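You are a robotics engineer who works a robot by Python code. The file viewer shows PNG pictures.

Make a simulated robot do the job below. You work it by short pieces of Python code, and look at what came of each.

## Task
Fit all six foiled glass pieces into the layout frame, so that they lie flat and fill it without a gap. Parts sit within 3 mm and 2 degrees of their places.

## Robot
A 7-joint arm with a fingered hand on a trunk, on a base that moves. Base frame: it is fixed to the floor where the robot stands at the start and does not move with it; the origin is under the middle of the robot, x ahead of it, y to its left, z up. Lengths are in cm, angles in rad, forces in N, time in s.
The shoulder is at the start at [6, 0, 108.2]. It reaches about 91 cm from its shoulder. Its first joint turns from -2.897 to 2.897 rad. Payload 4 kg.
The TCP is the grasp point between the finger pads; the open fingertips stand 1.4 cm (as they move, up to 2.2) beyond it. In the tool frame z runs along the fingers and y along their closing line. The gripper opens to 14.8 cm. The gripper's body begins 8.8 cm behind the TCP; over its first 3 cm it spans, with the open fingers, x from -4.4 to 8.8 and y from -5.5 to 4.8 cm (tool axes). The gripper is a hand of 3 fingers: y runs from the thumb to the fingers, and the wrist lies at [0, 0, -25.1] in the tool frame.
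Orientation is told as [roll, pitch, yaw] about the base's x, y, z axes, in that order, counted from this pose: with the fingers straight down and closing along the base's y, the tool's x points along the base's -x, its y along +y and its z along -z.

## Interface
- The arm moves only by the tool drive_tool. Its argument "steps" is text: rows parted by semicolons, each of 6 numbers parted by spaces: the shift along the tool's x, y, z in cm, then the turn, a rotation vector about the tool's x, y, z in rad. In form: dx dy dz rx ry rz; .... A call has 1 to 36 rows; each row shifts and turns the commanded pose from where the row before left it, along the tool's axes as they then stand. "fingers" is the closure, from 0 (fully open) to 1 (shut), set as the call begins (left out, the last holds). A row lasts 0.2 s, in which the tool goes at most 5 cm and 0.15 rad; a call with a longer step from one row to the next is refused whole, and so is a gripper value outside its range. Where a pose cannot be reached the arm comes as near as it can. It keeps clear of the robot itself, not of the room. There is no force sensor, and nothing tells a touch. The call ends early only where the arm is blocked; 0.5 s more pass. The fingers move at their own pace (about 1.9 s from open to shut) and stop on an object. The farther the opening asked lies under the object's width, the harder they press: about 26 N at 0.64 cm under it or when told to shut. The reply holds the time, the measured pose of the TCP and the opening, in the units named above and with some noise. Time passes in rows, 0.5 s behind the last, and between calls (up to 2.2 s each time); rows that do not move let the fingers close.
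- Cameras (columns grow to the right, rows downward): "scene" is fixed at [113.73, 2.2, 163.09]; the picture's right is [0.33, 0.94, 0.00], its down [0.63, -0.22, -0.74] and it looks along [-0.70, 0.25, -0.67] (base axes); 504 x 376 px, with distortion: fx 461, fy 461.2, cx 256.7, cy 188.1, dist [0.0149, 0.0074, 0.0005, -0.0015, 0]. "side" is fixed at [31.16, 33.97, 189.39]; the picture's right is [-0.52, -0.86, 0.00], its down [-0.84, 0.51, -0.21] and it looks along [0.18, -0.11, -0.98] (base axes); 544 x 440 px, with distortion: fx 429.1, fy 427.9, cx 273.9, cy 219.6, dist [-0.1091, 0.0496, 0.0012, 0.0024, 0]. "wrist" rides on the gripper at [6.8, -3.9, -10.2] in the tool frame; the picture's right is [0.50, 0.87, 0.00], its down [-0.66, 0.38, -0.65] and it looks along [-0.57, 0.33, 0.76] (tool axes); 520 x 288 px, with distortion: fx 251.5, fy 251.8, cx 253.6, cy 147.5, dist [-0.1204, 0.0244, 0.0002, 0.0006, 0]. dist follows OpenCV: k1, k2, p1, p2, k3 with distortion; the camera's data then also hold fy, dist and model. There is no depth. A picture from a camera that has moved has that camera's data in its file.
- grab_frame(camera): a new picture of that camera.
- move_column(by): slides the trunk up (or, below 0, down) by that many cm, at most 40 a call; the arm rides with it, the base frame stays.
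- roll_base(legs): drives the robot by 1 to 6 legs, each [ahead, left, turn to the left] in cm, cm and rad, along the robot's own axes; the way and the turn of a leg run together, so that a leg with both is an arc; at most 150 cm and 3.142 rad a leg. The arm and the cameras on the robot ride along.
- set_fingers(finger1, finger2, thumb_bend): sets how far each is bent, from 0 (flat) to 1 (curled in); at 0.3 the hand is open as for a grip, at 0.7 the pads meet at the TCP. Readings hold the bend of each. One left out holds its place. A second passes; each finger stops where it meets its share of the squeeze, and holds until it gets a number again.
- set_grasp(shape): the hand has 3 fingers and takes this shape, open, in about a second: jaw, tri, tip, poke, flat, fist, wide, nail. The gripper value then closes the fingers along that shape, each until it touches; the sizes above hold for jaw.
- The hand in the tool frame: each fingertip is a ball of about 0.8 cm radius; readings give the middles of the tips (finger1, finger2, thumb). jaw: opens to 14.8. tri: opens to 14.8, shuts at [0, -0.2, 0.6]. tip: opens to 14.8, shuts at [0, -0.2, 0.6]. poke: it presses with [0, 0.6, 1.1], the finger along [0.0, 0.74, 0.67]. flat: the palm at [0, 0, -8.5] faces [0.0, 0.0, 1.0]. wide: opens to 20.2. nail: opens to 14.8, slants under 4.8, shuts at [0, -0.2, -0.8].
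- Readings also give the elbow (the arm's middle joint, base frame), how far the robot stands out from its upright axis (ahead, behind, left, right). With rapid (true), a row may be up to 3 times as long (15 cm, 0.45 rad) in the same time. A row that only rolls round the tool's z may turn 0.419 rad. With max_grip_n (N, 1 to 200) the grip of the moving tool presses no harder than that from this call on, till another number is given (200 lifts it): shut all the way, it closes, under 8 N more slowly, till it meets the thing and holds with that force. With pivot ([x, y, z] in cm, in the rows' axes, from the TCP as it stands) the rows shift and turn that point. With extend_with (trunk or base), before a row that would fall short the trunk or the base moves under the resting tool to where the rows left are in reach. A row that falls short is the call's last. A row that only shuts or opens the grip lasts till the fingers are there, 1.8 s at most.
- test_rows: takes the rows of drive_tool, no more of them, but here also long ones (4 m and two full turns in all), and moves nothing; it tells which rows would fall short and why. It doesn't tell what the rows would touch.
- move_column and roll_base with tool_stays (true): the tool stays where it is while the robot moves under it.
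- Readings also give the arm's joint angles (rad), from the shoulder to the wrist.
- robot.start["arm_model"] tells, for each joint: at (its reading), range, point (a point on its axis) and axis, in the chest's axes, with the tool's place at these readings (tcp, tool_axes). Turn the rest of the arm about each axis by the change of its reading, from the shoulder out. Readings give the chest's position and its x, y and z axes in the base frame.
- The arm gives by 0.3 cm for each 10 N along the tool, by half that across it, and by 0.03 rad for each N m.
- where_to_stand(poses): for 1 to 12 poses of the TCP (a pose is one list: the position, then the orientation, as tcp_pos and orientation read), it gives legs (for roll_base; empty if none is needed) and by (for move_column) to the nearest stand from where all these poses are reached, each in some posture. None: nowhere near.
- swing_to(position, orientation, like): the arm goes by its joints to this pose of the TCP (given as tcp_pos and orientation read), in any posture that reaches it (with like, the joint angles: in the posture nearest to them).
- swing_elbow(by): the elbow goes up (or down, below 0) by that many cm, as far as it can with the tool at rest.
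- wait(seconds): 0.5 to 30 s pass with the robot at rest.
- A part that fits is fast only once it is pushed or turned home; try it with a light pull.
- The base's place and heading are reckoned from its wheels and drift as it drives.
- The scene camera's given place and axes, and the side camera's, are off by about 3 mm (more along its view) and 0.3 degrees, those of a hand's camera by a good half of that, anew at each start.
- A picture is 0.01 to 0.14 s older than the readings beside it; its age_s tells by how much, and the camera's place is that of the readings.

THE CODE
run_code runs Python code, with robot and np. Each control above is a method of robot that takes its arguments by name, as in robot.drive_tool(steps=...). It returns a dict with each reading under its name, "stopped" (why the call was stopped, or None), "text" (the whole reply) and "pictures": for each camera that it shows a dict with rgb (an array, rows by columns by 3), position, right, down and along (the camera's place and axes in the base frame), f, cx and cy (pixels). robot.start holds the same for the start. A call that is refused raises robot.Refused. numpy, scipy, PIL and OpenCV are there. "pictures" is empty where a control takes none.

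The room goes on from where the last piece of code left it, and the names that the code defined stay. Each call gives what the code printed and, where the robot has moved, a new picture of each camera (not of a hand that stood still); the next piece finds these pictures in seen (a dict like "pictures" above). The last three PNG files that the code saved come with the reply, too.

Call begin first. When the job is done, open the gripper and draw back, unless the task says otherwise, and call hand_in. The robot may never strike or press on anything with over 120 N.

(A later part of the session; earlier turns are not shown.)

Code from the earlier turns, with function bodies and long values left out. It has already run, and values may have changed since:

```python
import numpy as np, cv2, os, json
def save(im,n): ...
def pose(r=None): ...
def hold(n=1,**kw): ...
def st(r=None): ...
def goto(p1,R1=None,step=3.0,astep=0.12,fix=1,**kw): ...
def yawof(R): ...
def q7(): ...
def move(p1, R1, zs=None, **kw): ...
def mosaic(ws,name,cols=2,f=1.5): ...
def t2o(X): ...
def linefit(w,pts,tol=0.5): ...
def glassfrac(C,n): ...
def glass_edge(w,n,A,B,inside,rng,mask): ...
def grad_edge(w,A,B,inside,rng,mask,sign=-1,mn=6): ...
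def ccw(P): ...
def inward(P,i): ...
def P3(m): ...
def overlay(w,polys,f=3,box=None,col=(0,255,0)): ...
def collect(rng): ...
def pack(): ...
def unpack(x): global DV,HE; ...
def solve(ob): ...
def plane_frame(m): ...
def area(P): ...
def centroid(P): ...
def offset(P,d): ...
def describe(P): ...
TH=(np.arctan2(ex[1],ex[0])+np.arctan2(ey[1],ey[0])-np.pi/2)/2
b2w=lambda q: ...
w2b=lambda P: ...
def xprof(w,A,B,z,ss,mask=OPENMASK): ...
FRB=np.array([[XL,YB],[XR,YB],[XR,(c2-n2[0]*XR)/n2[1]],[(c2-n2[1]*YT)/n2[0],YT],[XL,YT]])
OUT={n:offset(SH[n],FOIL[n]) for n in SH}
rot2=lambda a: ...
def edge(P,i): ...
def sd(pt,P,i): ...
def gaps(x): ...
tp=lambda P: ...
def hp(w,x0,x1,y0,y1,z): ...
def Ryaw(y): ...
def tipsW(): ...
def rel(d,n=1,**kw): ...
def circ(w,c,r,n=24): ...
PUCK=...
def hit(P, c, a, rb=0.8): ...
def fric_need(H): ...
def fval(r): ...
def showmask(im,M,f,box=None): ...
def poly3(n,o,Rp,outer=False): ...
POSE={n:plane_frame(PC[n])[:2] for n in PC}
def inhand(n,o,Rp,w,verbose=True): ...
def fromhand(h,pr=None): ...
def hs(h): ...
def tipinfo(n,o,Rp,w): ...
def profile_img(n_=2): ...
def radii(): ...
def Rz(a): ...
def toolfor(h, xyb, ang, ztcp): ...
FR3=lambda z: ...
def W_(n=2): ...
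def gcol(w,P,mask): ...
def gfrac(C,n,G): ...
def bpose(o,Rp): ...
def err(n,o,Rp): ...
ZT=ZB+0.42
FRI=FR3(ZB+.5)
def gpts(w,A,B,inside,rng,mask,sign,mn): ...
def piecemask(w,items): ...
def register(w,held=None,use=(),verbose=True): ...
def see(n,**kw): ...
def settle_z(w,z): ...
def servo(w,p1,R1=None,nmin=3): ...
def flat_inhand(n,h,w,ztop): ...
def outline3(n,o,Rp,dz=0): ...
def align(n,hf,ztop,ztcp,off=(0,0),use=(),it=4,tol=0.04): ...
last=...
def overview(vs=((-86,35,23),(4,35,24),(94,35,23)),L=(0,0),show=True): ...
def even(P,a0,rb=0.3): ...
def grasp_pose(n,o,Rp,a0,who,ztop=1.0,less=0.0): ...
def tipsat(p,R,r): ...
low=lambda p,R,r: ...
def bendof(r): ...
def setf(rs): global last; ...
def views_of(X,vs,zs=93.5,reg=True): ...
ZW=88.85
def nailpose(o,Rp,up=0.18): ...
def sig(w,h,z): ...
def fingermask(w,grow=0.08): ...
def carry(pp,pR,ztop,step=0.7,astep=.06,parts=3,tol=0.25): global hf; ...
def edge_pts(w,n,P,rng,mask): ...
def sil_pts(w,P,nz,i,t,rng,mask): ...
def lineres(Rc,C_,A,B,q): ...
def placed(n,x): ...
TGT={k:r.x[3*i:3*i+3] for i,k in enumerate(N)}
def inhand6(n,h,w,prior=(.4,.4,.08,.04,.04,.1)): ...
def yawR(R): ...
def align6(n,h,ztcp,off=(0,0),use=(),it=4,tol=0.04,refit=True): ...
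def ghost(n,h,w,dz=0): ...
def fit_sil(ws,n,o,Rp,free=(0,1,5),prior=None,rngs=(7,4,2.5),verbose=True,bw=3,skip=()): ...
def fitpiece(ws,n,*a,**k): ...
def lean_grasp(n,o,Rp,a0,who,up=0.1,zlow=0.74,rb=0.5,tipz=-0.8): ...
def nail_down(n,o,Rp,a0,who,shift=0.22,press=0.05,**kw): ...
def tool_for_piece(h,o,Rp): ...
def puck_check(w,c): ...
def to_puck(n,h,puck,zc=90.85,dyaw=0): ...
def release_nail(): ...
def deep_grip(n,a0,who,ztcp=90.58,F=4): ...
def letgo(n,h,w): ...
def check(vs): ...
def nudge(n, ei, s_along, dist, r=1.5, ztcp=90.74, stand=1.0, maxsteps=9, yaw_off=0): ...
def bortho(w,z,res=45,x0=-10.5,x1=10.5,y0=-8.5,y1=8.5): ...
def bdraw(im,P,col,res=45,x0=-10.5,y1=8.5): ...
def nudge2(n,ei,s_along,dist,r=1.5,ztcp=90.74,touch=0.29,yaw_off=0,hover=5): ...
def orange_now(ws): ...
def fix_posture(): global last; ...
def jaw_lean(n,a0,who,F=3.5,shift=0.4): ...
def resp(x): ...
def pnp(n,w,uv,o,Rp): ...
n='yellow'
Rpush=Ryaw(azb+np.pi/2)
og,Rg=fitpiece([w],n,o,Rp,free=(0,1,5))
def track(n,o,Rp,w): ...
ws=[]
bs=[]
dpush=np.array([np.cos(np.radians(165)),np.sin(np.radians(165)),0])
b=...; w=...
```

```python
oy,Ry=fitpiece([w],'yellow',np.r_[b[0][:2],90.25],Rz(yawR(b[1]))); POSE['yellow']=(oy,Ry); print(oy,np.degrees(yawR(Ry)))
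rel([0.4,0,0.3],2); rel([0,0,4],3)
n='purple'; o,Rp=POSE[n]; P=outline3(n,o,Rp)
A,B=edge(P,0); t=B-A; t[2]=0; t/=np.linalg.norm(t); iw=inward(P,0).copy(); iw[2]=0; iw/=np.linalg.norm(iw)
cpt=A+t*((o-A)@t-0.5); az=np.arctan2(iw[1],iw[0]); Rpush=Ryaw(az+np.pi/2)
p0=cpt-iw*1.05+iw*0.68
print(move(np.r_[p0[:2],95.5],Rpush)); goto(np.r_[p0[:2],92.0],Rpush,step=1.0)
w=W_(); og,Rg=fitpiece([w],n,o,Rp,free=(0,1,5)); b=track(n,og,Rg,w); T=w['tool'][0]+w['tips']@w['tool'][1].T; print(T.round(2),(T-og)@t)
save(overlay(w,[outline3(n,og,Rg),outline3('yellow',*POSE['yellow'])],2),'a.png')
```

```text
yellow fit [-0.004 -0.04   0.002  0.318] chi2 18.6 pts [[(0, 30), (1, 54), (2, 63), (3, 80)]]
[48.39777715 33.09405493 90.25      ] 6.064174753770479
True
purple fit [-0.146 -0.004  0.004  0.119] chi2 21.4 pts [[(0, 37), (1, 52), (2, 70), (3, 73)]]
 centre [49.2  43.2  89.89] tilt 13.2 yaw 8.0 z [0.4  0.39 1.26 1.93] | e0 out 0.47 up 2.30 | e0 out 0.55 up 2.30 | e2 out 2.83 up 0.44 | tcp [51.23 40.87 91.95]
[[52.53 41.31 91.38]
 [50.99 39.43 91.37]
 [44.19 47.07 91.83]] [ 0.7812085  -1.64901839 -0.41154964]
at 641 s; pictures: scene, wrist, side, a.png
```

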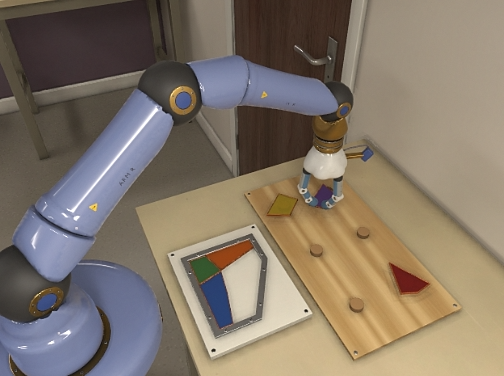

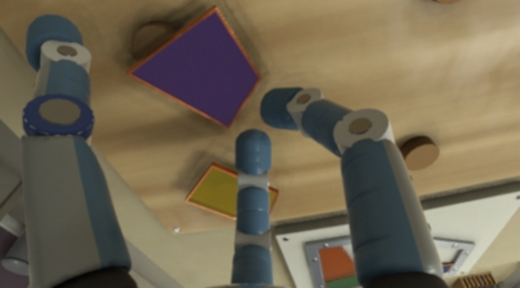

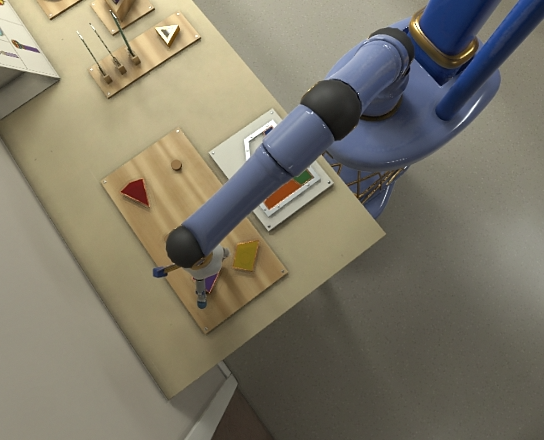

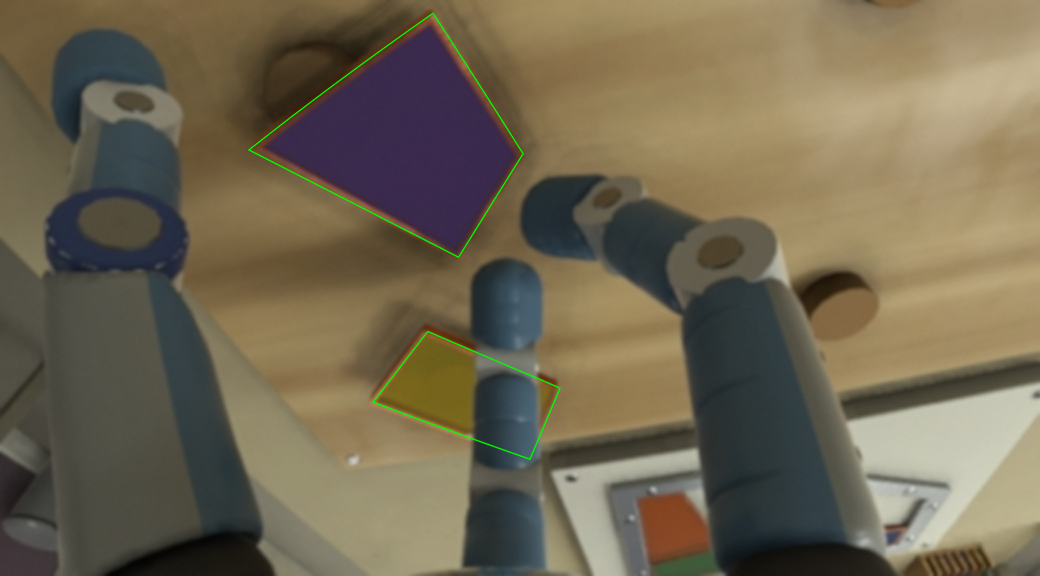

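```python
servo(w,np.r_[w['tool'][0][:2],90.8],Rpush); w=W_(); servo(w,np.r_[w['tool'][0][:2],90.38],Rpush,3); w=W_(); ws=[w]; b=track(n,*b,w); bs=[b]
dpush=iw.copy(); pstart=w['tool'][0].copy()
for d in (0.7,1.3,1.9):
    servo(w,np.r_[(pstart+dpush*d)[:2],90.38],Rpush,4); w=W_(); ws.append(w)
    b=track(n,b[0]+dpush*(0.15 if len(ws)==2 else .55),b[1],w); bs.append(b); dd=np.r_[PUCK[n],0]-b[0]; print('   puck ahead %.2f lateral %.2f'%(dd@iw,dd@t))
mosaic([overlay(x,[outline3(n,*q)],1,(100,0,400,200)) for x,q in zip(ws,bs)],'a.png',2,2.5)
```

```text
centre [49.22 43.16 89.93] tilt 13.3 yaw 8.0 z [0.43 0.43 1.32 1.97] | e0 out 0.88 up 0.88 | e0 out 0.96 up 0.89 | e2 out 2.52 up -0.99 | tcp [51.38 40.86 90.51]
 centre [49.1  43.32 89.91] tilt 13.6 yaw 9.5 z [0.43 0.38 1.26 1.98] | e0 out 0.33 up 0.69 | e0 out 0.35 up 0.65 | e2 out 3.15 up -1.26 | tcp [50.86 41.48 90.39]
   puck ahead 2.72 lateral -0.16
 centre [48.62 43.56 90.01] tilt 15.6 yaw 9.6 z [0.45 0.38 1.38 2.22] | e0 out 0.28 up 0.81 | e0 out 0.31 up 0.77 | e2 out 3.14 up -1.41 | tcp [50.37 41.73 90.52]
   puck ahead 2.21 lateral -0.03
 centre [48.42 43.81 90.07] tilt 17.9 yaw 8.6 z [0.37 0.34 1.5  2.42] | e0 out 0.26 up 0.65 | e0 out 0.30 up 0.47 | e2 out 2.92 up -2.03 | tcp [50.03 41.92 90.29]
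   puck ahead 1.89 lateral -0.08
at 646 s; pictures: scene, wrist, side, a.png
```

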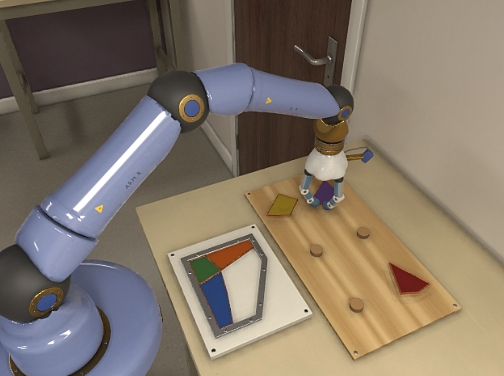

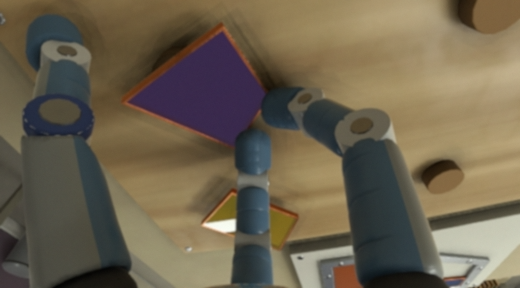

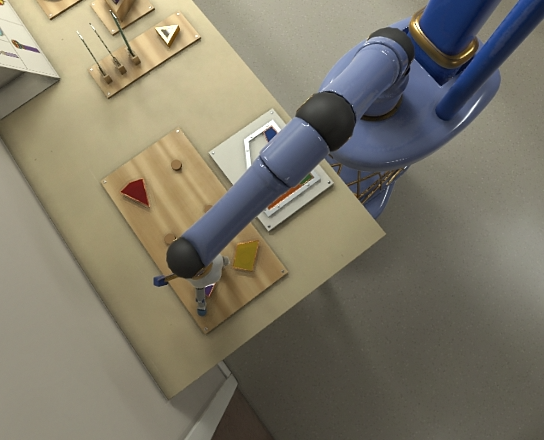

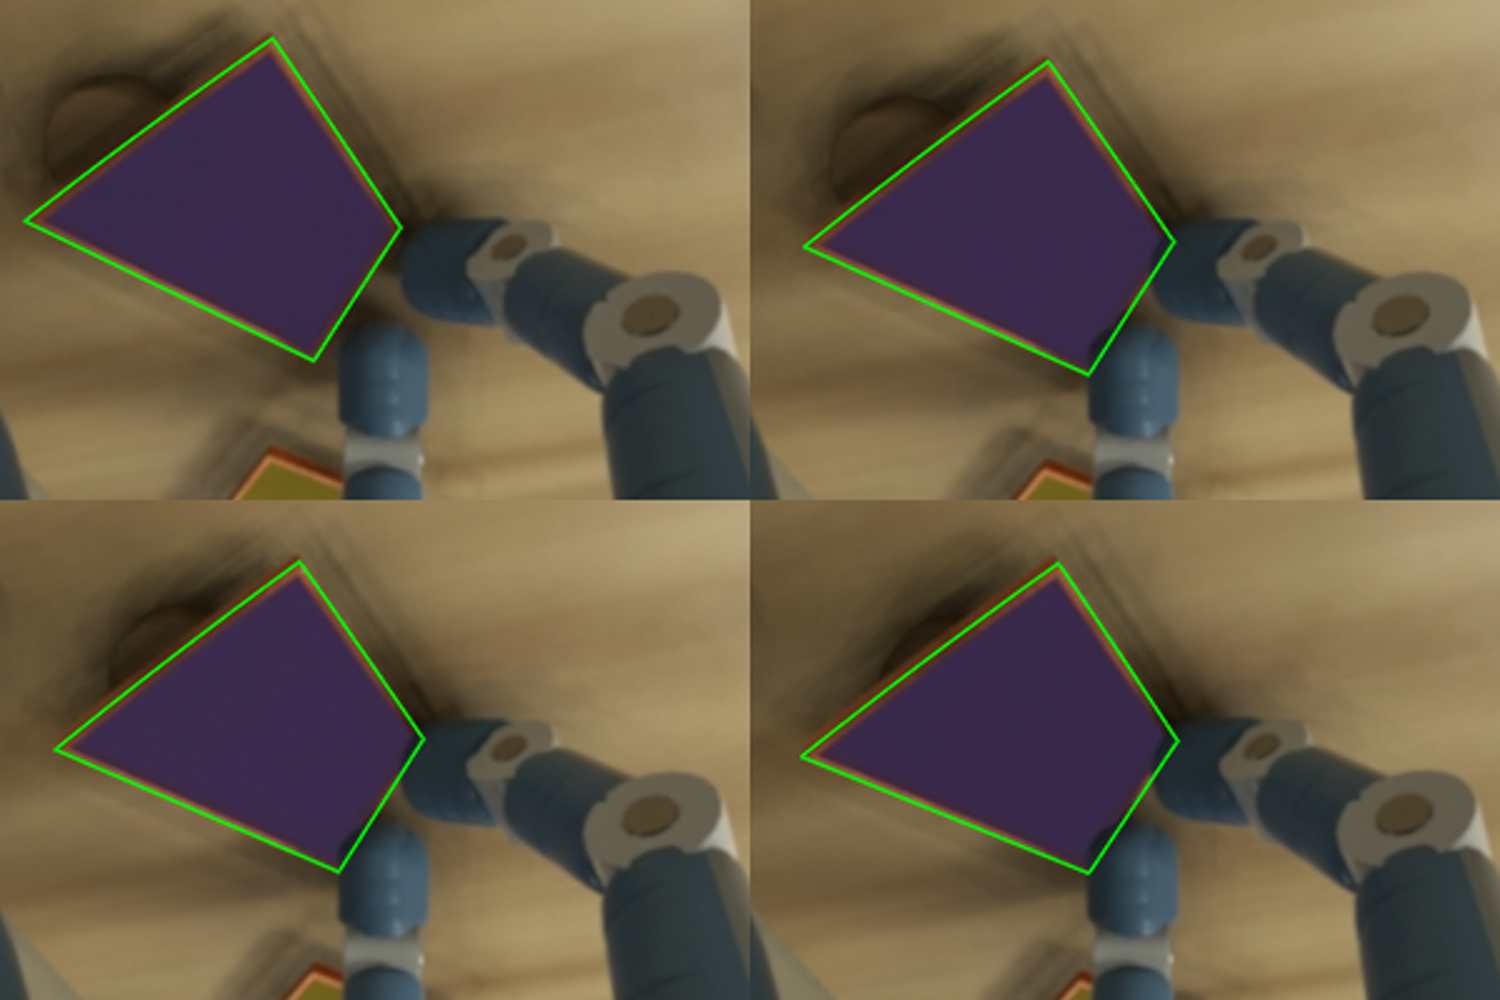

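```python
ws=[];bs=[]
for d in (2.4,2.85):
    servo(w,np.r_[(pstart+dpush*d)[:2],90.38],Rpush,4); w=W_(); ws.append(w)
    b=track(n,b[0]+dpush*.45,b[1],w); bs.append(b); dd=np.r_[PUCK[n],0]-b[0]; print('   puck ahead %.2f lateral %.2f'%(dd@iw,dd@t))
mosaic([overlay(x,[outline3(n,*q)],1,(100,0,400,200)) for x,q in zip(ws,bs)],'a.png',2,2.5)
```

```text
centre [48.14 44.33 90.23] tilt 23.3 yaw 8.7 z [0.28 0.24 1.74 2.92] | e0 out 0.18 up 0.72 | e0 out 0.18 up 0.67 | e2 out 2.78 up -2.88 | tcp [49.73 42.56 90.25]
   puck ahead 1.33 lateral -0.28
 centre [47.81 44.39 90.56] tilt 26.0 yaw 1.4 z [0.68 0.4  1.92 3.47] | e0 out -0.03 up 0.84 | e0 out 0.12 up 0.79 | e2 out 2.32 up -3.17 | tcp [49.2  42.68 90.64]
   puck ahead 1.05 lateral -0.11
at 649 s; pictures: scene, wrist, side, a.png
```

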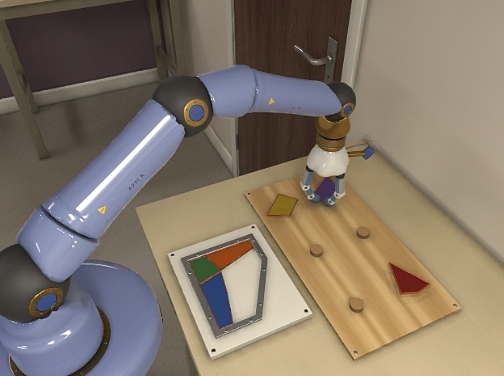

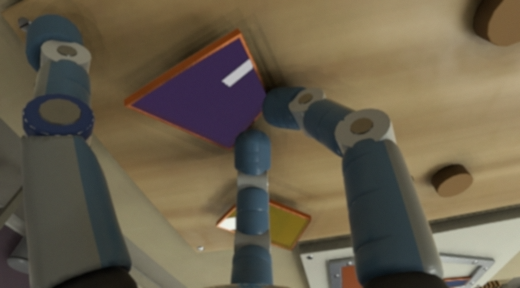

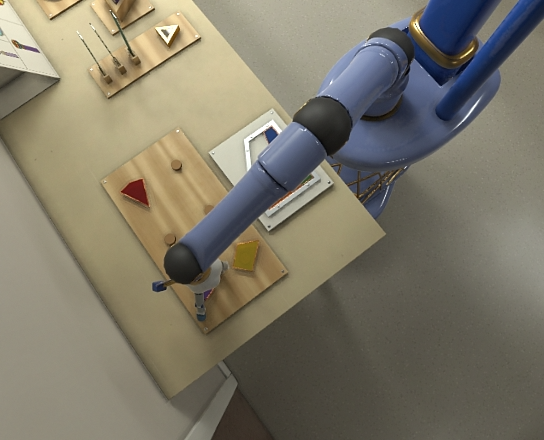

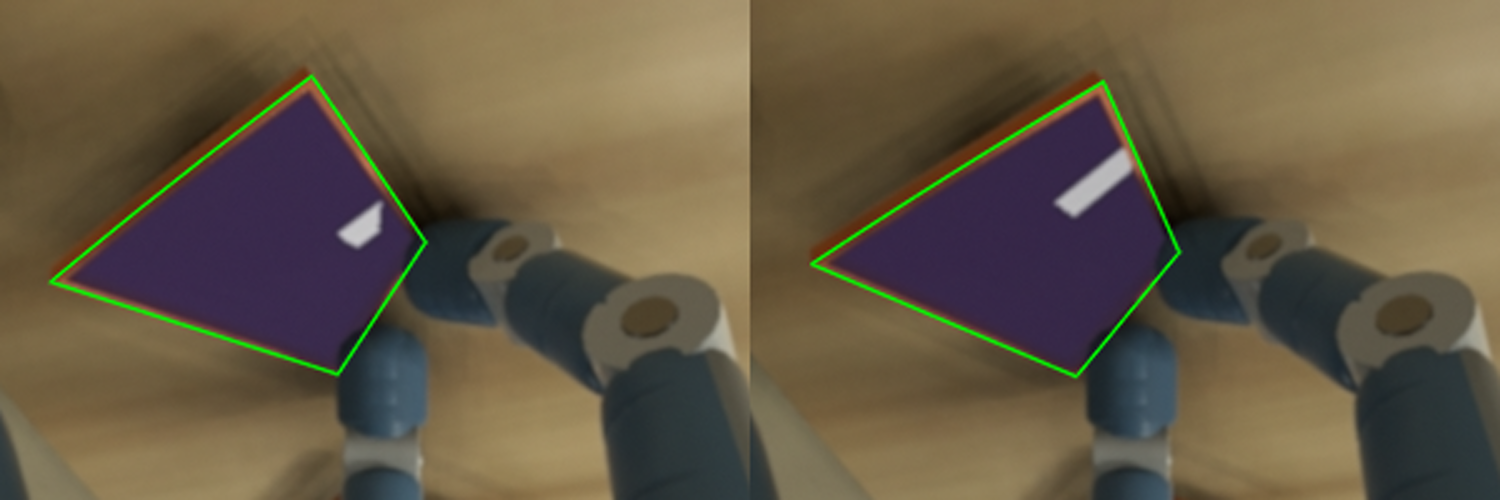

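```python
ws=[];bs=[]
for d,z in ((0.0,90.9),(0.0,91.2),(0.0,91.5)):
    p,R=w['tool']; servo(w,np.r_[(p+dpush*d)[:2],z],Rpush,4); w=W_(); ws.append(w)
    b=track(n,b[0],b[1],w); bs.append(b); dd=np.r_[PUCK[n],0]-b[0]; print('   puck ahead %.2f lateral %.2f'%(dd@iw,dd@t))
mosaic([overlay(x,[outline3(n,*q)],1,(100,0,400,200)) for x,q in zip(ws,bs)],'a.png',2,2.5)
```

```text
centre [47.39 44.5  90.52] tilt 15.3 yaw -0.6 z [0.97 0.9  1.89 2.71] | e1 out 0.42 up 0.52 | e0 out 0.43 up 0.56 | e2 out 2.49 up -1.70 | tcp [49.16 42.81 90.79]
   puck ahead 0.66 lateral 0.09
 centre [47.39 44.62 90.45] tilt 3.0 yaw -3.6 z [1.48 1.45 1.63 1.81] | e1 out 0.49 up 0.35 | e0 out 0.68 up 0.40 | e2 out 2.26 up 0.32 | tcp [49.18 42.69 91.25]
   puck ahead 0.59 lateral -0.01
 centre [47.23 44.67 90.28] tilt 0.9 yaw -4.4 z [1.45 1.39 1.38 1.47] | e1 out 0.39 up 0.54 | e0 out 0.69 up 0.55 | e2 out 2.07 up 0.93 | tcp [48.9  42.69 91.39]
   puck ahead 0.43 lateral 0.06
at 652 s; pictures: scene, wrist, side, a.png
```

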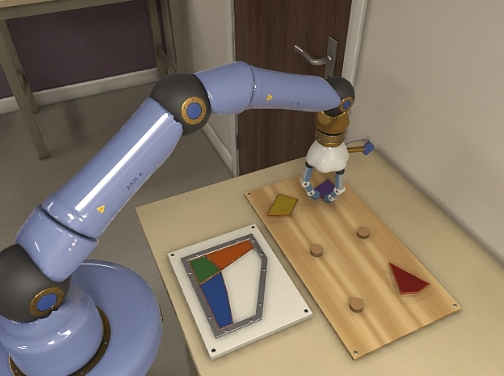

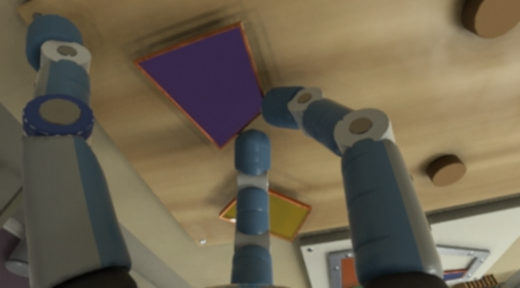

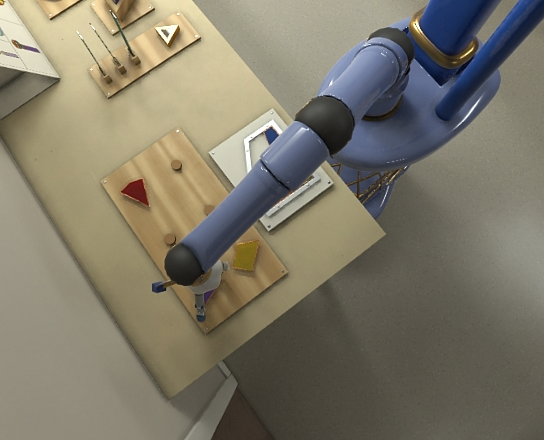

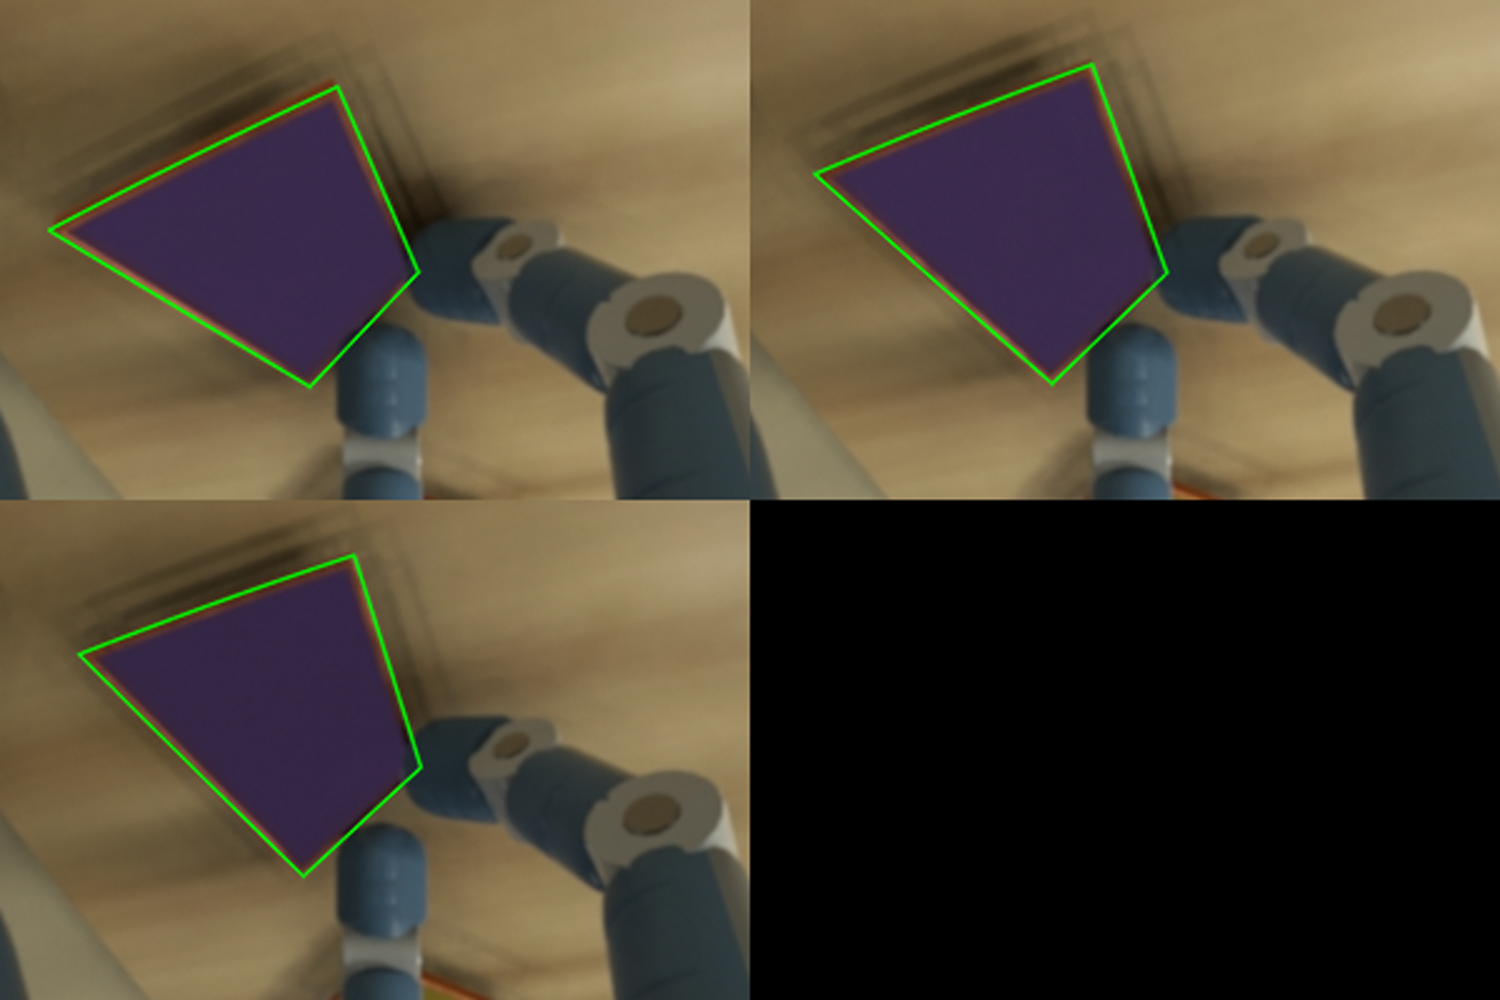

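```python
POSE['purple']=fitpiece([w],'purple',np.r_[b[0][:2],90.25],Rz(yawR(b[1])))
rel(-iw*.4+[0,0,0.3],2); rel([0,0,5],3); hold(8,fingers=0,max_grip_n=10); st()
def tpoly(n):
    x,y,a=TGT[n]; return OUT[n]@Rz(a)[:2,:2].T+[x,y]
for k in OUT: print(k,tpoly(k).round(2).tolist())
print(np.round(FRB,2).tolist())
for n in ('purple','yellow','red'):
    print(n,'turn',np.degrees((TGT[n][2]+TH-yawR(POSE[n][1])+np.pi)%(2*np.pi)-np.pi).round(0))
    for a0 in range(0,120,8):
        c,H=even(OUT[n],np.radians(a0),0.6)
        print('  ',a0,'r %.2f'%H[0][0],c.round(1),[(h_[1],round(float(h_[2]),1),int(h_[3])) for h_ in H])
im=np.full((900,1100,3),255,np.uint8); f_=lambda P:np.round(np.c_[550+P[:,0]*45,450-P[:,1]*45]).astype(np.int32)
cv2.polylines(im,[f_(np.array(FRB)[:,:2])],True,(0,0,0),2)
for k in OUT:
    P=tpoly(k); cv2.polylines(im,[f_(P)],True,(200,0,0),1,cv2.LINE_AA); cv2.putText(im,k,tuple(map(int,f_(P.mean(0)[None])[0])),0,.6,(0,0,0),1)
    for i in range(len(P)):
        m=(P[i]+P[(i+1)%len(P)])/2; m=m+(P.mean(0)-m)/np.linalg.norm(P.mean(0)-m)*.5; cv2.putText(im,'e%d'%i,tuple(map(int,f_(m[None])[0]-[10,-5])),0,.5,(0,0,200),1)
save(im,'a.png')
```

```text
purple fit [-0.007 -0.011  0.003 -0.034] chi2 9.2 pts [[(0, 16), (1, 49), (2, 71), (3, 78)]]
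t 655.6 pos [49.62, 42.45, 96.66] ori [0.003, 0.001, -2.295] w 14.71 bend [0.3, 0.3, 0.3] tips [[7.14, 4.13, 0.53], [-7.1, 4.01, 0.6], [0.03, -8.17, 0.59]] stop None
yellow [[-3.37, -1.52], [1.69, -2.29], [4.47, 2.52], [0.44, 4.94]]
purple [[8.46, -3.89], [8.44, 0.21], [4.58, 2.49], [1.75, -2.34]]
blue [[-3.44, -1.61], [-2.06, -6.69], [8.44, -6.69], [8.44, -3.97], [1.69, -2.4]]
red [[0.36, 5.03], [-2.47, 6.71], [-5.97, 6.75], [-3.46, -1.5]]
orange [[-6.06, 6.74], [-8.45, 6.75], [-8.46, -3.11], [-3.54, -1.52]]
green [[-8.44, -3.2], [-8.43, -6.67], [-2.18, -6.68], [-3.55, -1.63]]
[[-8.65, -6.89], [8.66, -6.89], [8.66, 0.28], [-2.53, 6.96], [-8.65, 6.96]]
purple turn 57.0
   0 r 3.24 [-0.2  0.2] [(1, 1.5, -9), (2, 1.9, 19), (3, 1.9, 32)]
   8 r 3.38 [-0.4  0.2] [(1, 2.0, -1), (2, 1.2, 27), (3, 1.6, 40)]
   16 r 3.61 [-0.6  0.2] [(1, 1.9, 6), (2, 0.5, 35), (3, 1.2, 48)]
   24 r 3.76 [-0.2 -2. ] [(1, 0.8, 14), (3, 1.9, -63), (3, -0.8, 56)]
   32 r 3.77 [-0.3 -0.9] [(1, 2.1, 22), (3, 1.0, -55), (0, -0.2, -38)]
   40 r 3.74 [-0.1 -0.4] [(1, 1.1, 30), (3, 1.0, -47), (0, 0.7, -30)]
   48 r 3.78 [0.1 0.1] [(1, 0.2, 38), (3, 1.0, -39), (0, 1.6, -22)]
   56 r 3.82 [0.2 0.5] [(2, -0.5, -44), (3, 1.1, -31), (0, 1.6, -14)]
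   64 r 3.57 [0.3 0.4] [(2, -0.0, -36), (3, 1.8, -23), (0, 1.1, -6)]
   72 r 3.41 [0.4 0.3] [(2, 0.4, -28), (3, 2.5, -15), (0, 0.6, 1)]
   80 r 3.33 [0.5 0.2] [(2, 0.8, -20), (3, 3.1, -7), (0, 0.1, 9)]
   88 r 3.31 [0.5 0.1] [(2, 1.2, -12), (3, 3.2, 0), (0, -0.3, 17)]
   96 r 3.21 [0.4 0.1] [(2, 1.9, -4), (3, 2.9, 8), (1, 0.1, -33)]
   104 r 3.16 [0.2 0.1] [(2, 2.5, 3), (3, 2.6, 16), (1, 0.6, -25)]
   112 r 3.17 [0.  0.1] [(2, 2.5, 11), (3, 2.2, 24), (1, 1.0, -17)]
yellow turn -72.0
   0 r 3.48 [0.  0.6] [(1, 0.5, -39), (2, 1.5, -8), (3, 3.4, 20)]
   8 r 3.43 [-0.2  0.5] [(1, 1.0, -31), (2, 2.2, 0), (3, 3.0, 28)]
   16 r 3.45 [-0.4  0.3] [(1, 1.4, -23), (2, 1.8, 7), (3, 2.6, 36)]
   24 r 3.54 [-0.6  0.2] [(1, 1.8, -15), (2, 1.0, 15), (3, 2.2, 44)]
   32 r 3.71 [-0.8 -0. ] [(1, 2.3, -7), (2, 0.2, 23), (3, 1.7, 52)]
   40 r 3.93 [-1.  -0.1] [(1, 2.7, 0), (3, -0.6, -59), (3, 1.2, 60)]
   48 r 3.68 [ 0.4 -1.3] [(1, 1.6, 8), (3, 1.7, -51), (0, 0.1, -43)]
   56 r 3.52 [ 0.4 -0.9] [(1, 2.3, 16), (3, 1.8, -43), (0, 1.0, -35)]
   64 r 3.43 [ 0.4 -0.6] [(1, 2.5, 24), (3, 2.0, -35), (0, 1.8, -27)]
   72 r 3.42 [ 0.4 -0.2] [(1, 1.8, 32), (3, 2.1, -27), (0, 2.5, -19)]
   80 r 3.47 [0.4 0.2] [(1, 1.1, 40), (3, 2.3, -19), (0, 1.8, -11)]
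   88 r 3.60 [0.4 0.6] [(1, 0.4, 48), (3, 2.4, -11), (0, 1.0, -3)]
   96 r 3.81 [0.4 1. ] [(1, -0.4, 56), (3, 2.5, -3), (0, 0.1, 4)]
   104 r 3.80 [0.4 0.9] [(2, -0.1, -24), (3, 3.2, 4), (0, -0.4, 12)]
   112 r 3.60 [0.2 0.8] [(2, 0.7, -16), (3, 3.6, 12), (1, 0.1, -47)]
red turn 80.0
   0 r 2.97 [ 0.5 -0.1] [(0, 0.2, 16), (2, 3.3, 0), (3, 2.9, -13)]
   8 r 2.98 [ 0.6 -0.1] [(1, 0.0, -5), (2, 3.6, 7), (3, 2.5, -5)]
   16 r 3.00 [ 0.6 -0. ] [(1, 0.5, 2), (2, 4.0, 15), (3, 2.1, 2)]
   24 r 3.08 [0.5 0. ] [(1, 1.0, 10), (2, 4.2, 23), (3, 1.7, 10)]
   32 r 3.23 [0.5 0.1] [(1, 1.5, 18), (2, 3.7, 31), (3, 1.3, 18)]
   40 r 3.47 [0.4 0.1] [(1, 1.4, 26), (2, 3.2, 39), (3, 0.9, 26)]
   48 r 3.82 [0.4 0.2] [(1, 0.7, 34), (2, 2.5, 47), (3, 0.3, 34)]
   56 r 4.35 [0.3 0.3] [(1, -0.1, 42), (2, 1.7, 55), (3, -0.4, 42)]
   64 r 2.82 [1.3 2. ] [(1, -0.8, 50), (2, 4.0, 63), (0, 0.9, -39)]
   72 r 0.00 [-6.7 -1. ] [(2, -1.4, -48), (3, -1.4, -61), (3, -1.4, 58)]
   80 r 3.83 [-0.3 -0.5] [(2, 1.7, -40), (3, 1.6, -53), (0, 0.1, -23)]
   88 r 3.47 [-0.1 -0.4] [(2, 2.1, -32), (3, 2.3, -45), (0, 0.9, -15)]
   96 r 3.23 [ 0.1 -0.3] [(2, 2.5, -24), (3, 3.0, -37), (0, 1.5, -7)]
   104 r 3.08 [ 0.3 -0.2] [(2, 2.7, -16), (3, 3.6, -29), (0, 1.2, 0)]
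   112 r 2.99 [ 0.4 -0.2] [(2, 3.0, -8), (3, 3.4, -21), (0, 0.7, 8)]
at 656 s; pictures: scene, wrist, side, a.png
```

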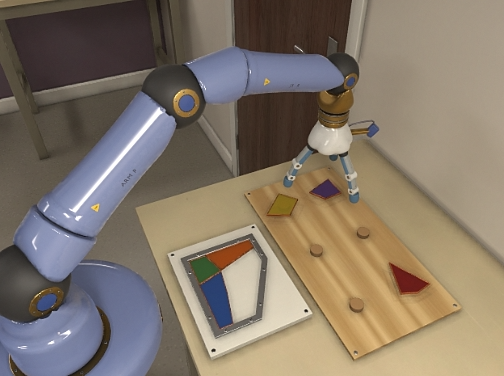

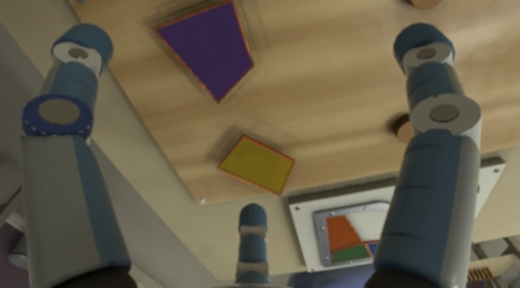

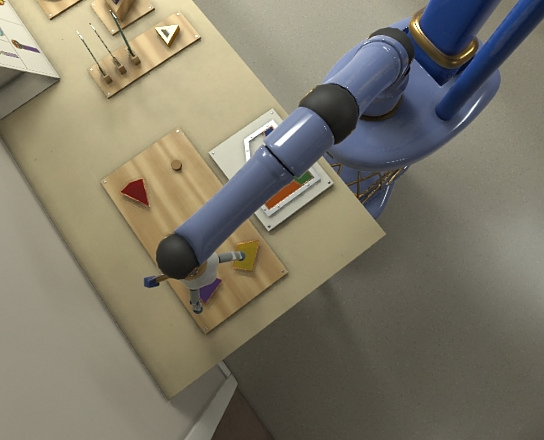

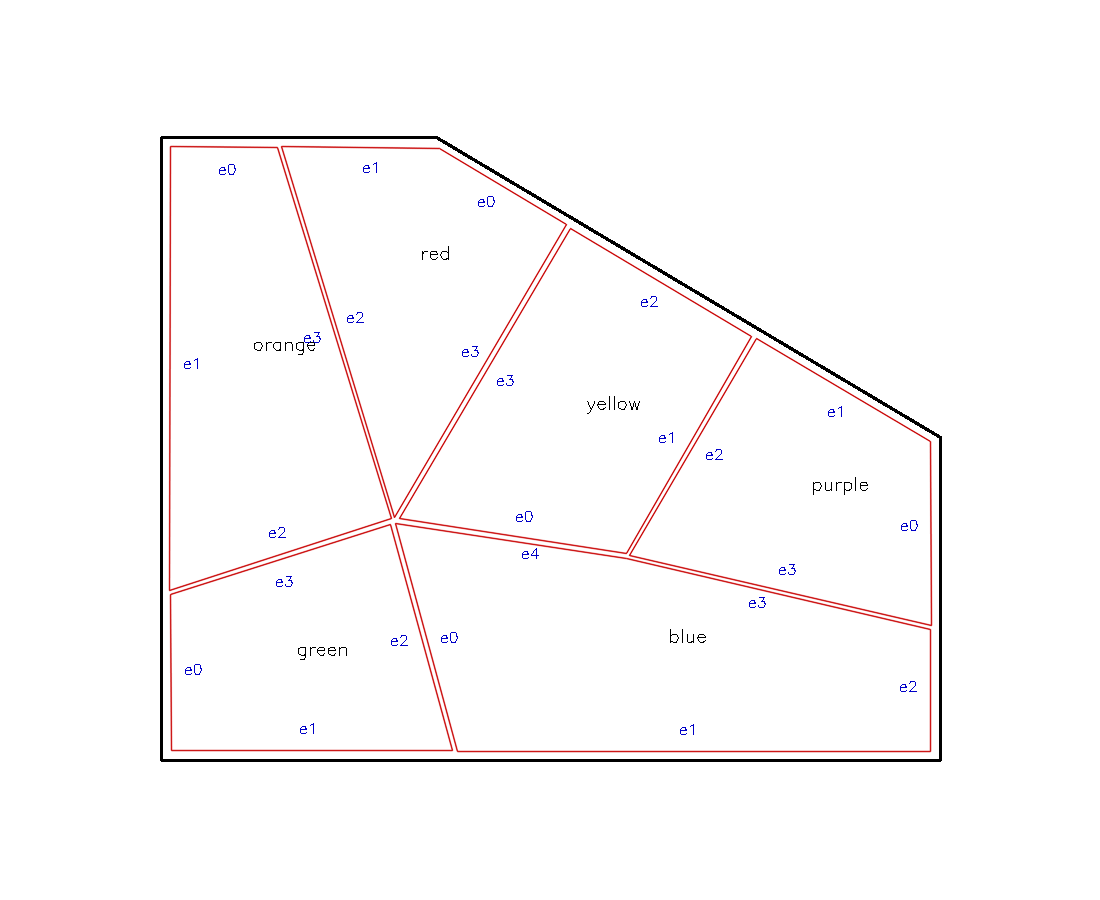

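```python
n='purple'; h=deep_grip(n,108,'finger2',ztcp=90.62)
```

```text
r0 3.16 [0.1 0.1] [(2, 2.8, 7), (3, 2.4, 20), (1, 0.8, -21)]
purple fit [-0.008  0.019 -0.01   0.664] chi2 15.3 pts [[(0, 49), (1, 42), (2, 54), (3, 67)]]
purple fit [-0.006 -0.071 -0.     0.355] chi2 9.2 pts [[(0, 54), (1, 44), (2, 49), (3, 70)]]
purple fit [0.025 0.008 0.001 0.387] chi2 10.6 pts [[(0, 54), (1, 44), (2, 45), (3, 70)]]
e3 out 1.20 up -0.09 | e2 out 1.35 up -0.07 | e1 out 1.28 up -0.07 90.78764948020645 90.81
purple fit [-0.006 -0.127  0.001  0.494] chi2 16.9 pts [[(0, 55), (1, 26), (2, 36), (3, 49)]]
[3.25 3.11 3.13] e3 out 0.61 up -0.13 | e2 out 0.73 up -0.09 | e1 out 0.58 up -0.12
in hand: [0.34 0.04 0.5 ] tilt/turn [ 1.018e+02 -1.000e-01 -2.000e-01] | 6dof in hand: [0.36 0.04 0.47] tilt/turn [101.5   0.2   1.3]
[3.25 3.11 3.13] in hand: [0.36 0.03 0.47] tilt/turn [101.7   0.4   1. ]
[3.25 3.11 3.13] in hand: [0.36 0.03 0.46] tilt/turn [101.6   0.3   1. ]
t 673.9 pos [47.48, 44.73, 92.31] ori [0.002, -0.002, 1.281] w 4.72 bend [0.57, 0.58, 0.57] tips [[2.8, 1.65, 0.62], [-2.67, 1.6, 0.6], [0.06, -3.13, 0.61]] stop None
at 674 s; pictures: scene, wrist, side, a.png
```

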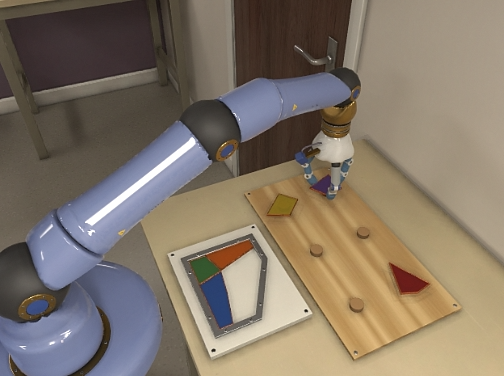

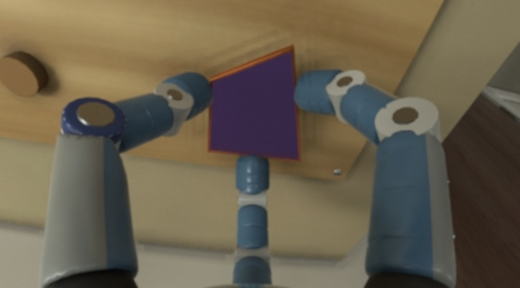

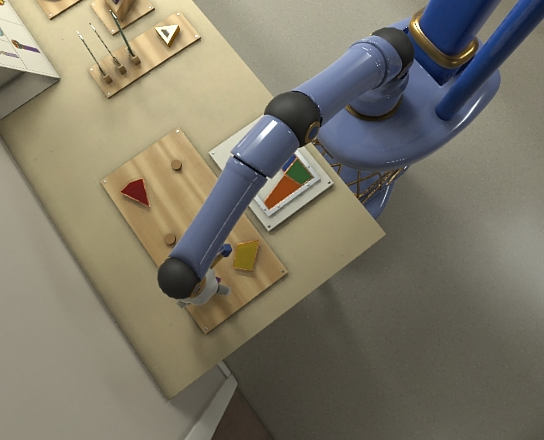

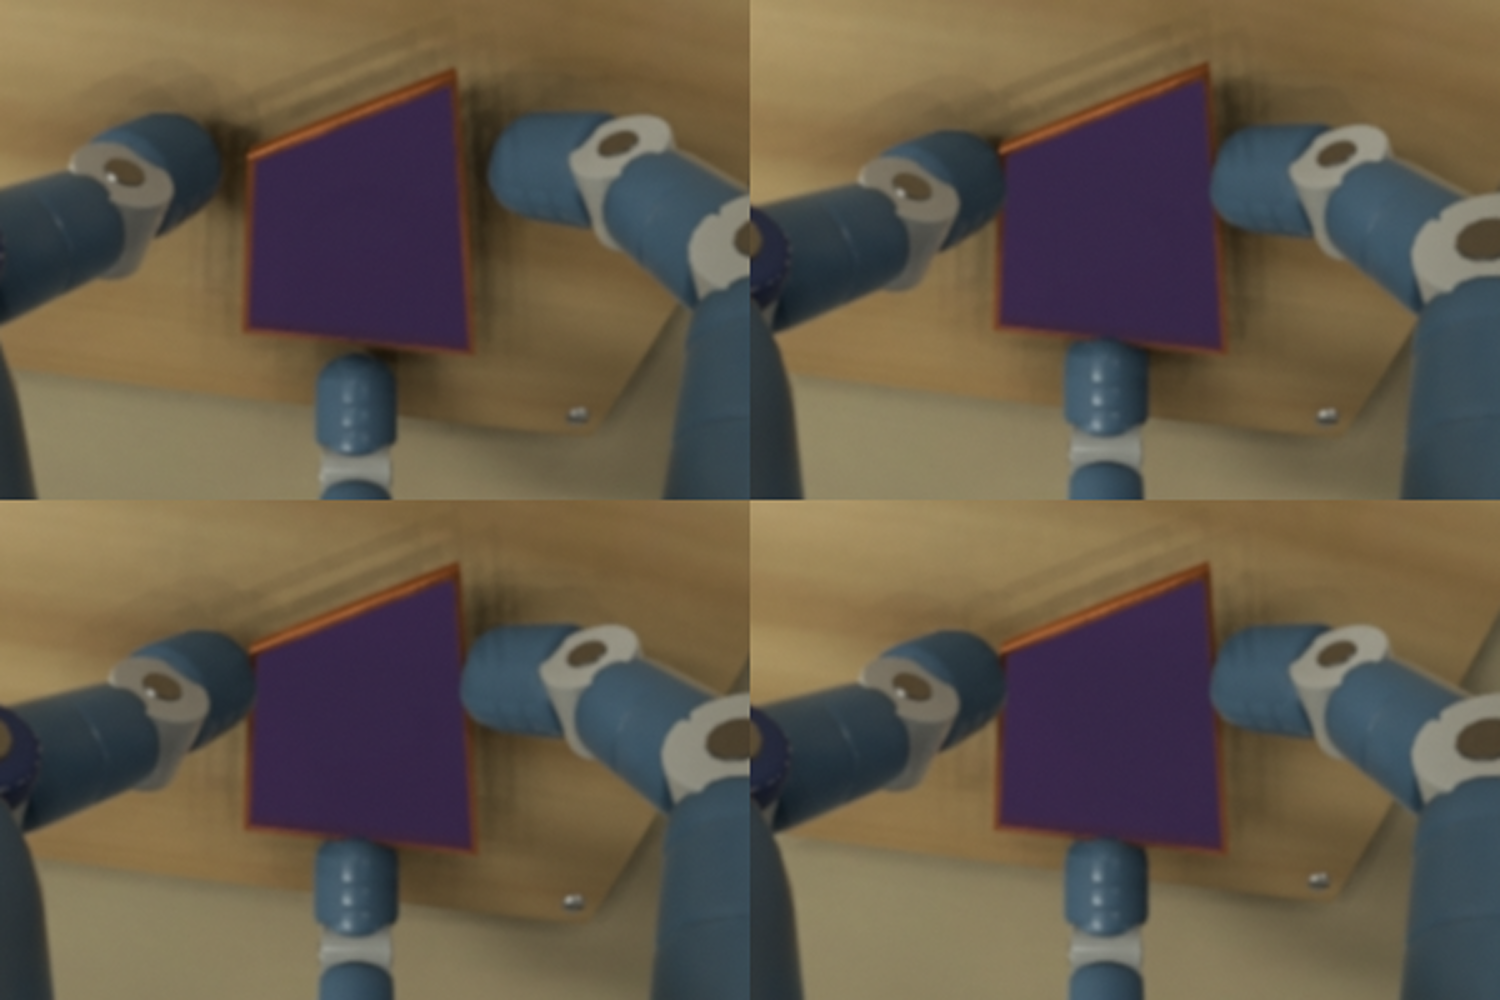

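```python
w=W_(); h=inhand6(n,h,w); hf=h; print(hs(h))
offp=0.3*np.array([np.cos(np.radians(158)),np.sin(np.radians(158))])
pp,pR=toolfor(h,TGT[n][:2]+offp,TGT[n][2],92.3); print(pp,yawof(pR))
def carry6(n,h,pp,pR,parts=4,step=.9,astep=.06):
    p,R=pose(); y0=yawof(R); dy=(yawof(pR)-y0+np.pi)%(2*np.pi)-np.pi
    dy=sorted([dy+k*2*np.pi for k in (-1,0,1)],key=lambda d:(abs(q7()-d)>2.75,abs(d)))[0]; print('turn',dy,'q7',q7())
    r0_=radii().mean()
    for i in range(1,parts+1):
        goto(p+(pp-p)*i/parts,Ryaw(y0+dy*i/parts),step=step,astep=astep,fix=0)
        w=W_(1); hk=inhand6(n,h,w); print('  carry',last['tcp_pos'],radii(),hs(hk))
        if r0_-radii().mean()>.15 or abs(hk[0][2]-h[0][2])>.15: print('GRIP CHANGED'); return False
    return True
ok=carry6(n,h,pp,pR,5)
w=W_(); save(overlay(w,[outline3(n,*fromhand(h,w['tool']))],2),'a.png')
```

```text
in hand: [0.36 0.03 0.47] tilt/turn [101.6   0.4   1. ]
[68.64926155 16.02707216 92.3       ] 2.2976886769234453
turn 1.0166886769234456 q7 -0.887
  carry [51.58, 38.99, 92.33] [3.25 3.11 3.13] in hand: [0.34 0.03 0.45] tilt/turn [101.3  -1.3   1.2]
  carry [55.88, 33.24, 92.45] [3.25 3.12 3.13] in hand: [0.35 0.04 0.45] tilt/turn [101.8  -0.9   0.5]
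  carry [60.22, 27.61, 92.22] [3.25 3.05 3.34] in hand: [0.37 0.02 0.45] tilt/turn [ 1.021e+02 -9.000e-01  1.000e-01]
  carry [64.5, 21.71, 92.33] [3.25 3.05 3.34] in hand: [0.38 0.02 0.48] tilt/turn [102.   -0.8   0. ]
  carry [68.51, 16.01, 92.12] [3.25 3.02 3.34] in hand: [0.36 0.03 0.45] tilt/turn [101.   -0.6   0.8]
at 684 s; pictures: scene, wrist, side, a.png
```

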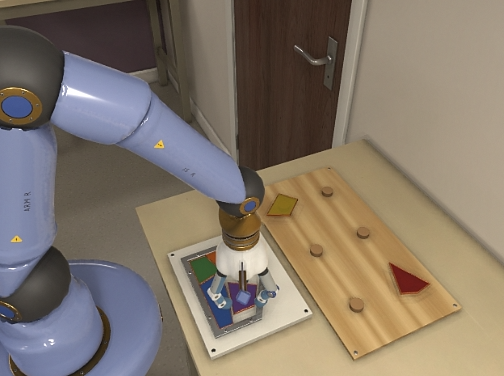

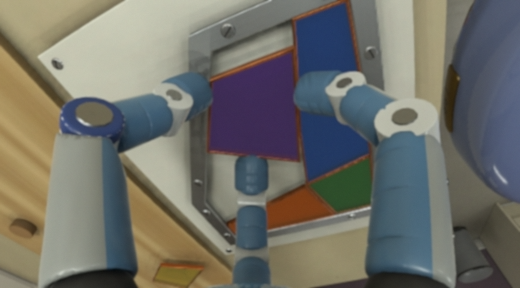

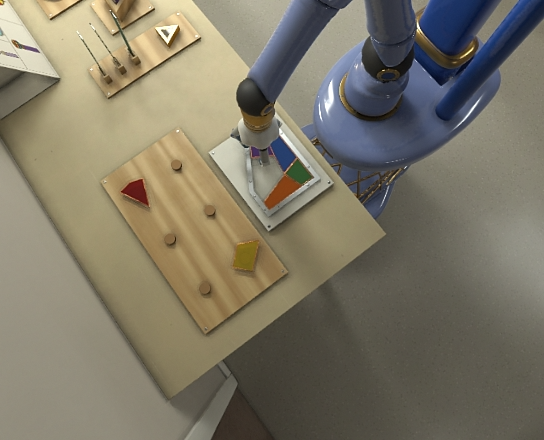

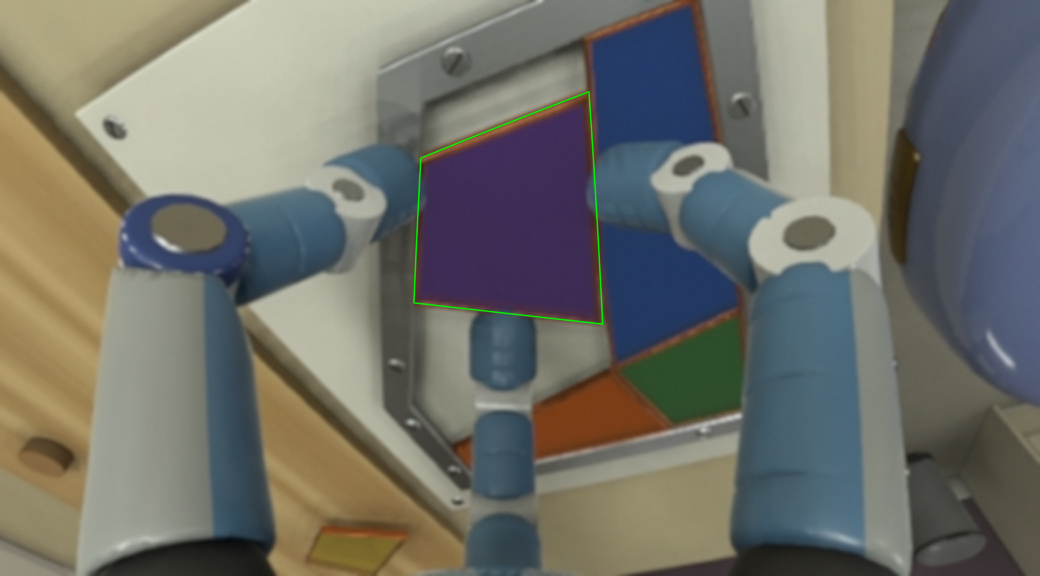

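```python
offp=0.25*np.array([np.cos(np.radians(158)),np.sin(np.radians(158))])
hk,w=align6(n,h,91.7,off=offp,use=('blue','green'),it=2)
hk,w=align6(n,h,91.24,off=offp,use=('blue','green'),it=4,tol=0.06)
tp=lambda k:np.c_[np.array([b2w(q) for q in tpoly(k)]),np.full(len(OUT[k]),ZT)]
o_,R_=fromhand(hk,w['tool']); Pd=outline3(n,o_,R_); Pd[:,2]=ZT
save(overlay(w,[outline3(n,o_,R_),Pd,FRI],3,(130,0,400,240)),'a.png')
```

```text
align err [-0.26  0.06 -0.82] z 92.20 tilt [-0.15 -0.12] in hand: [0.36 0.03 0.45] tilt/turn [101.   -0.5   0.8]
  align err [0.06 0.05 0.79] z 91.79 tilt [0.38 0.2 ] in hand: [0.37 0.01 0.46] tilt/turn [ 1.016e+02 -1.000e-01  1.000e+00]
  align err [0.05 0.05 0.3 ] z 91.75 tilt [-0.17 -0.09] in hand: [0.37 0.01 0.46] tilt/turn [101.5  -0.2   1.1]
  align err [0.05 0.05 0.3 ] z 91.75 tilt [-0.17 -0.09] in hand: [0.37 0.01 0.46] tilt/turn [ 1.015e+02 -1.000e-01  1.000e+00]
  align err [-0.05 -0.01 -0.23] z 91.22 tilt [-0.12 -0.01] in hand: [0.36 0.01 0.46] tilt/turn [101.5  -0.3   0.9]
at 687 s; pictures: scene, wrist, side, a.png
```

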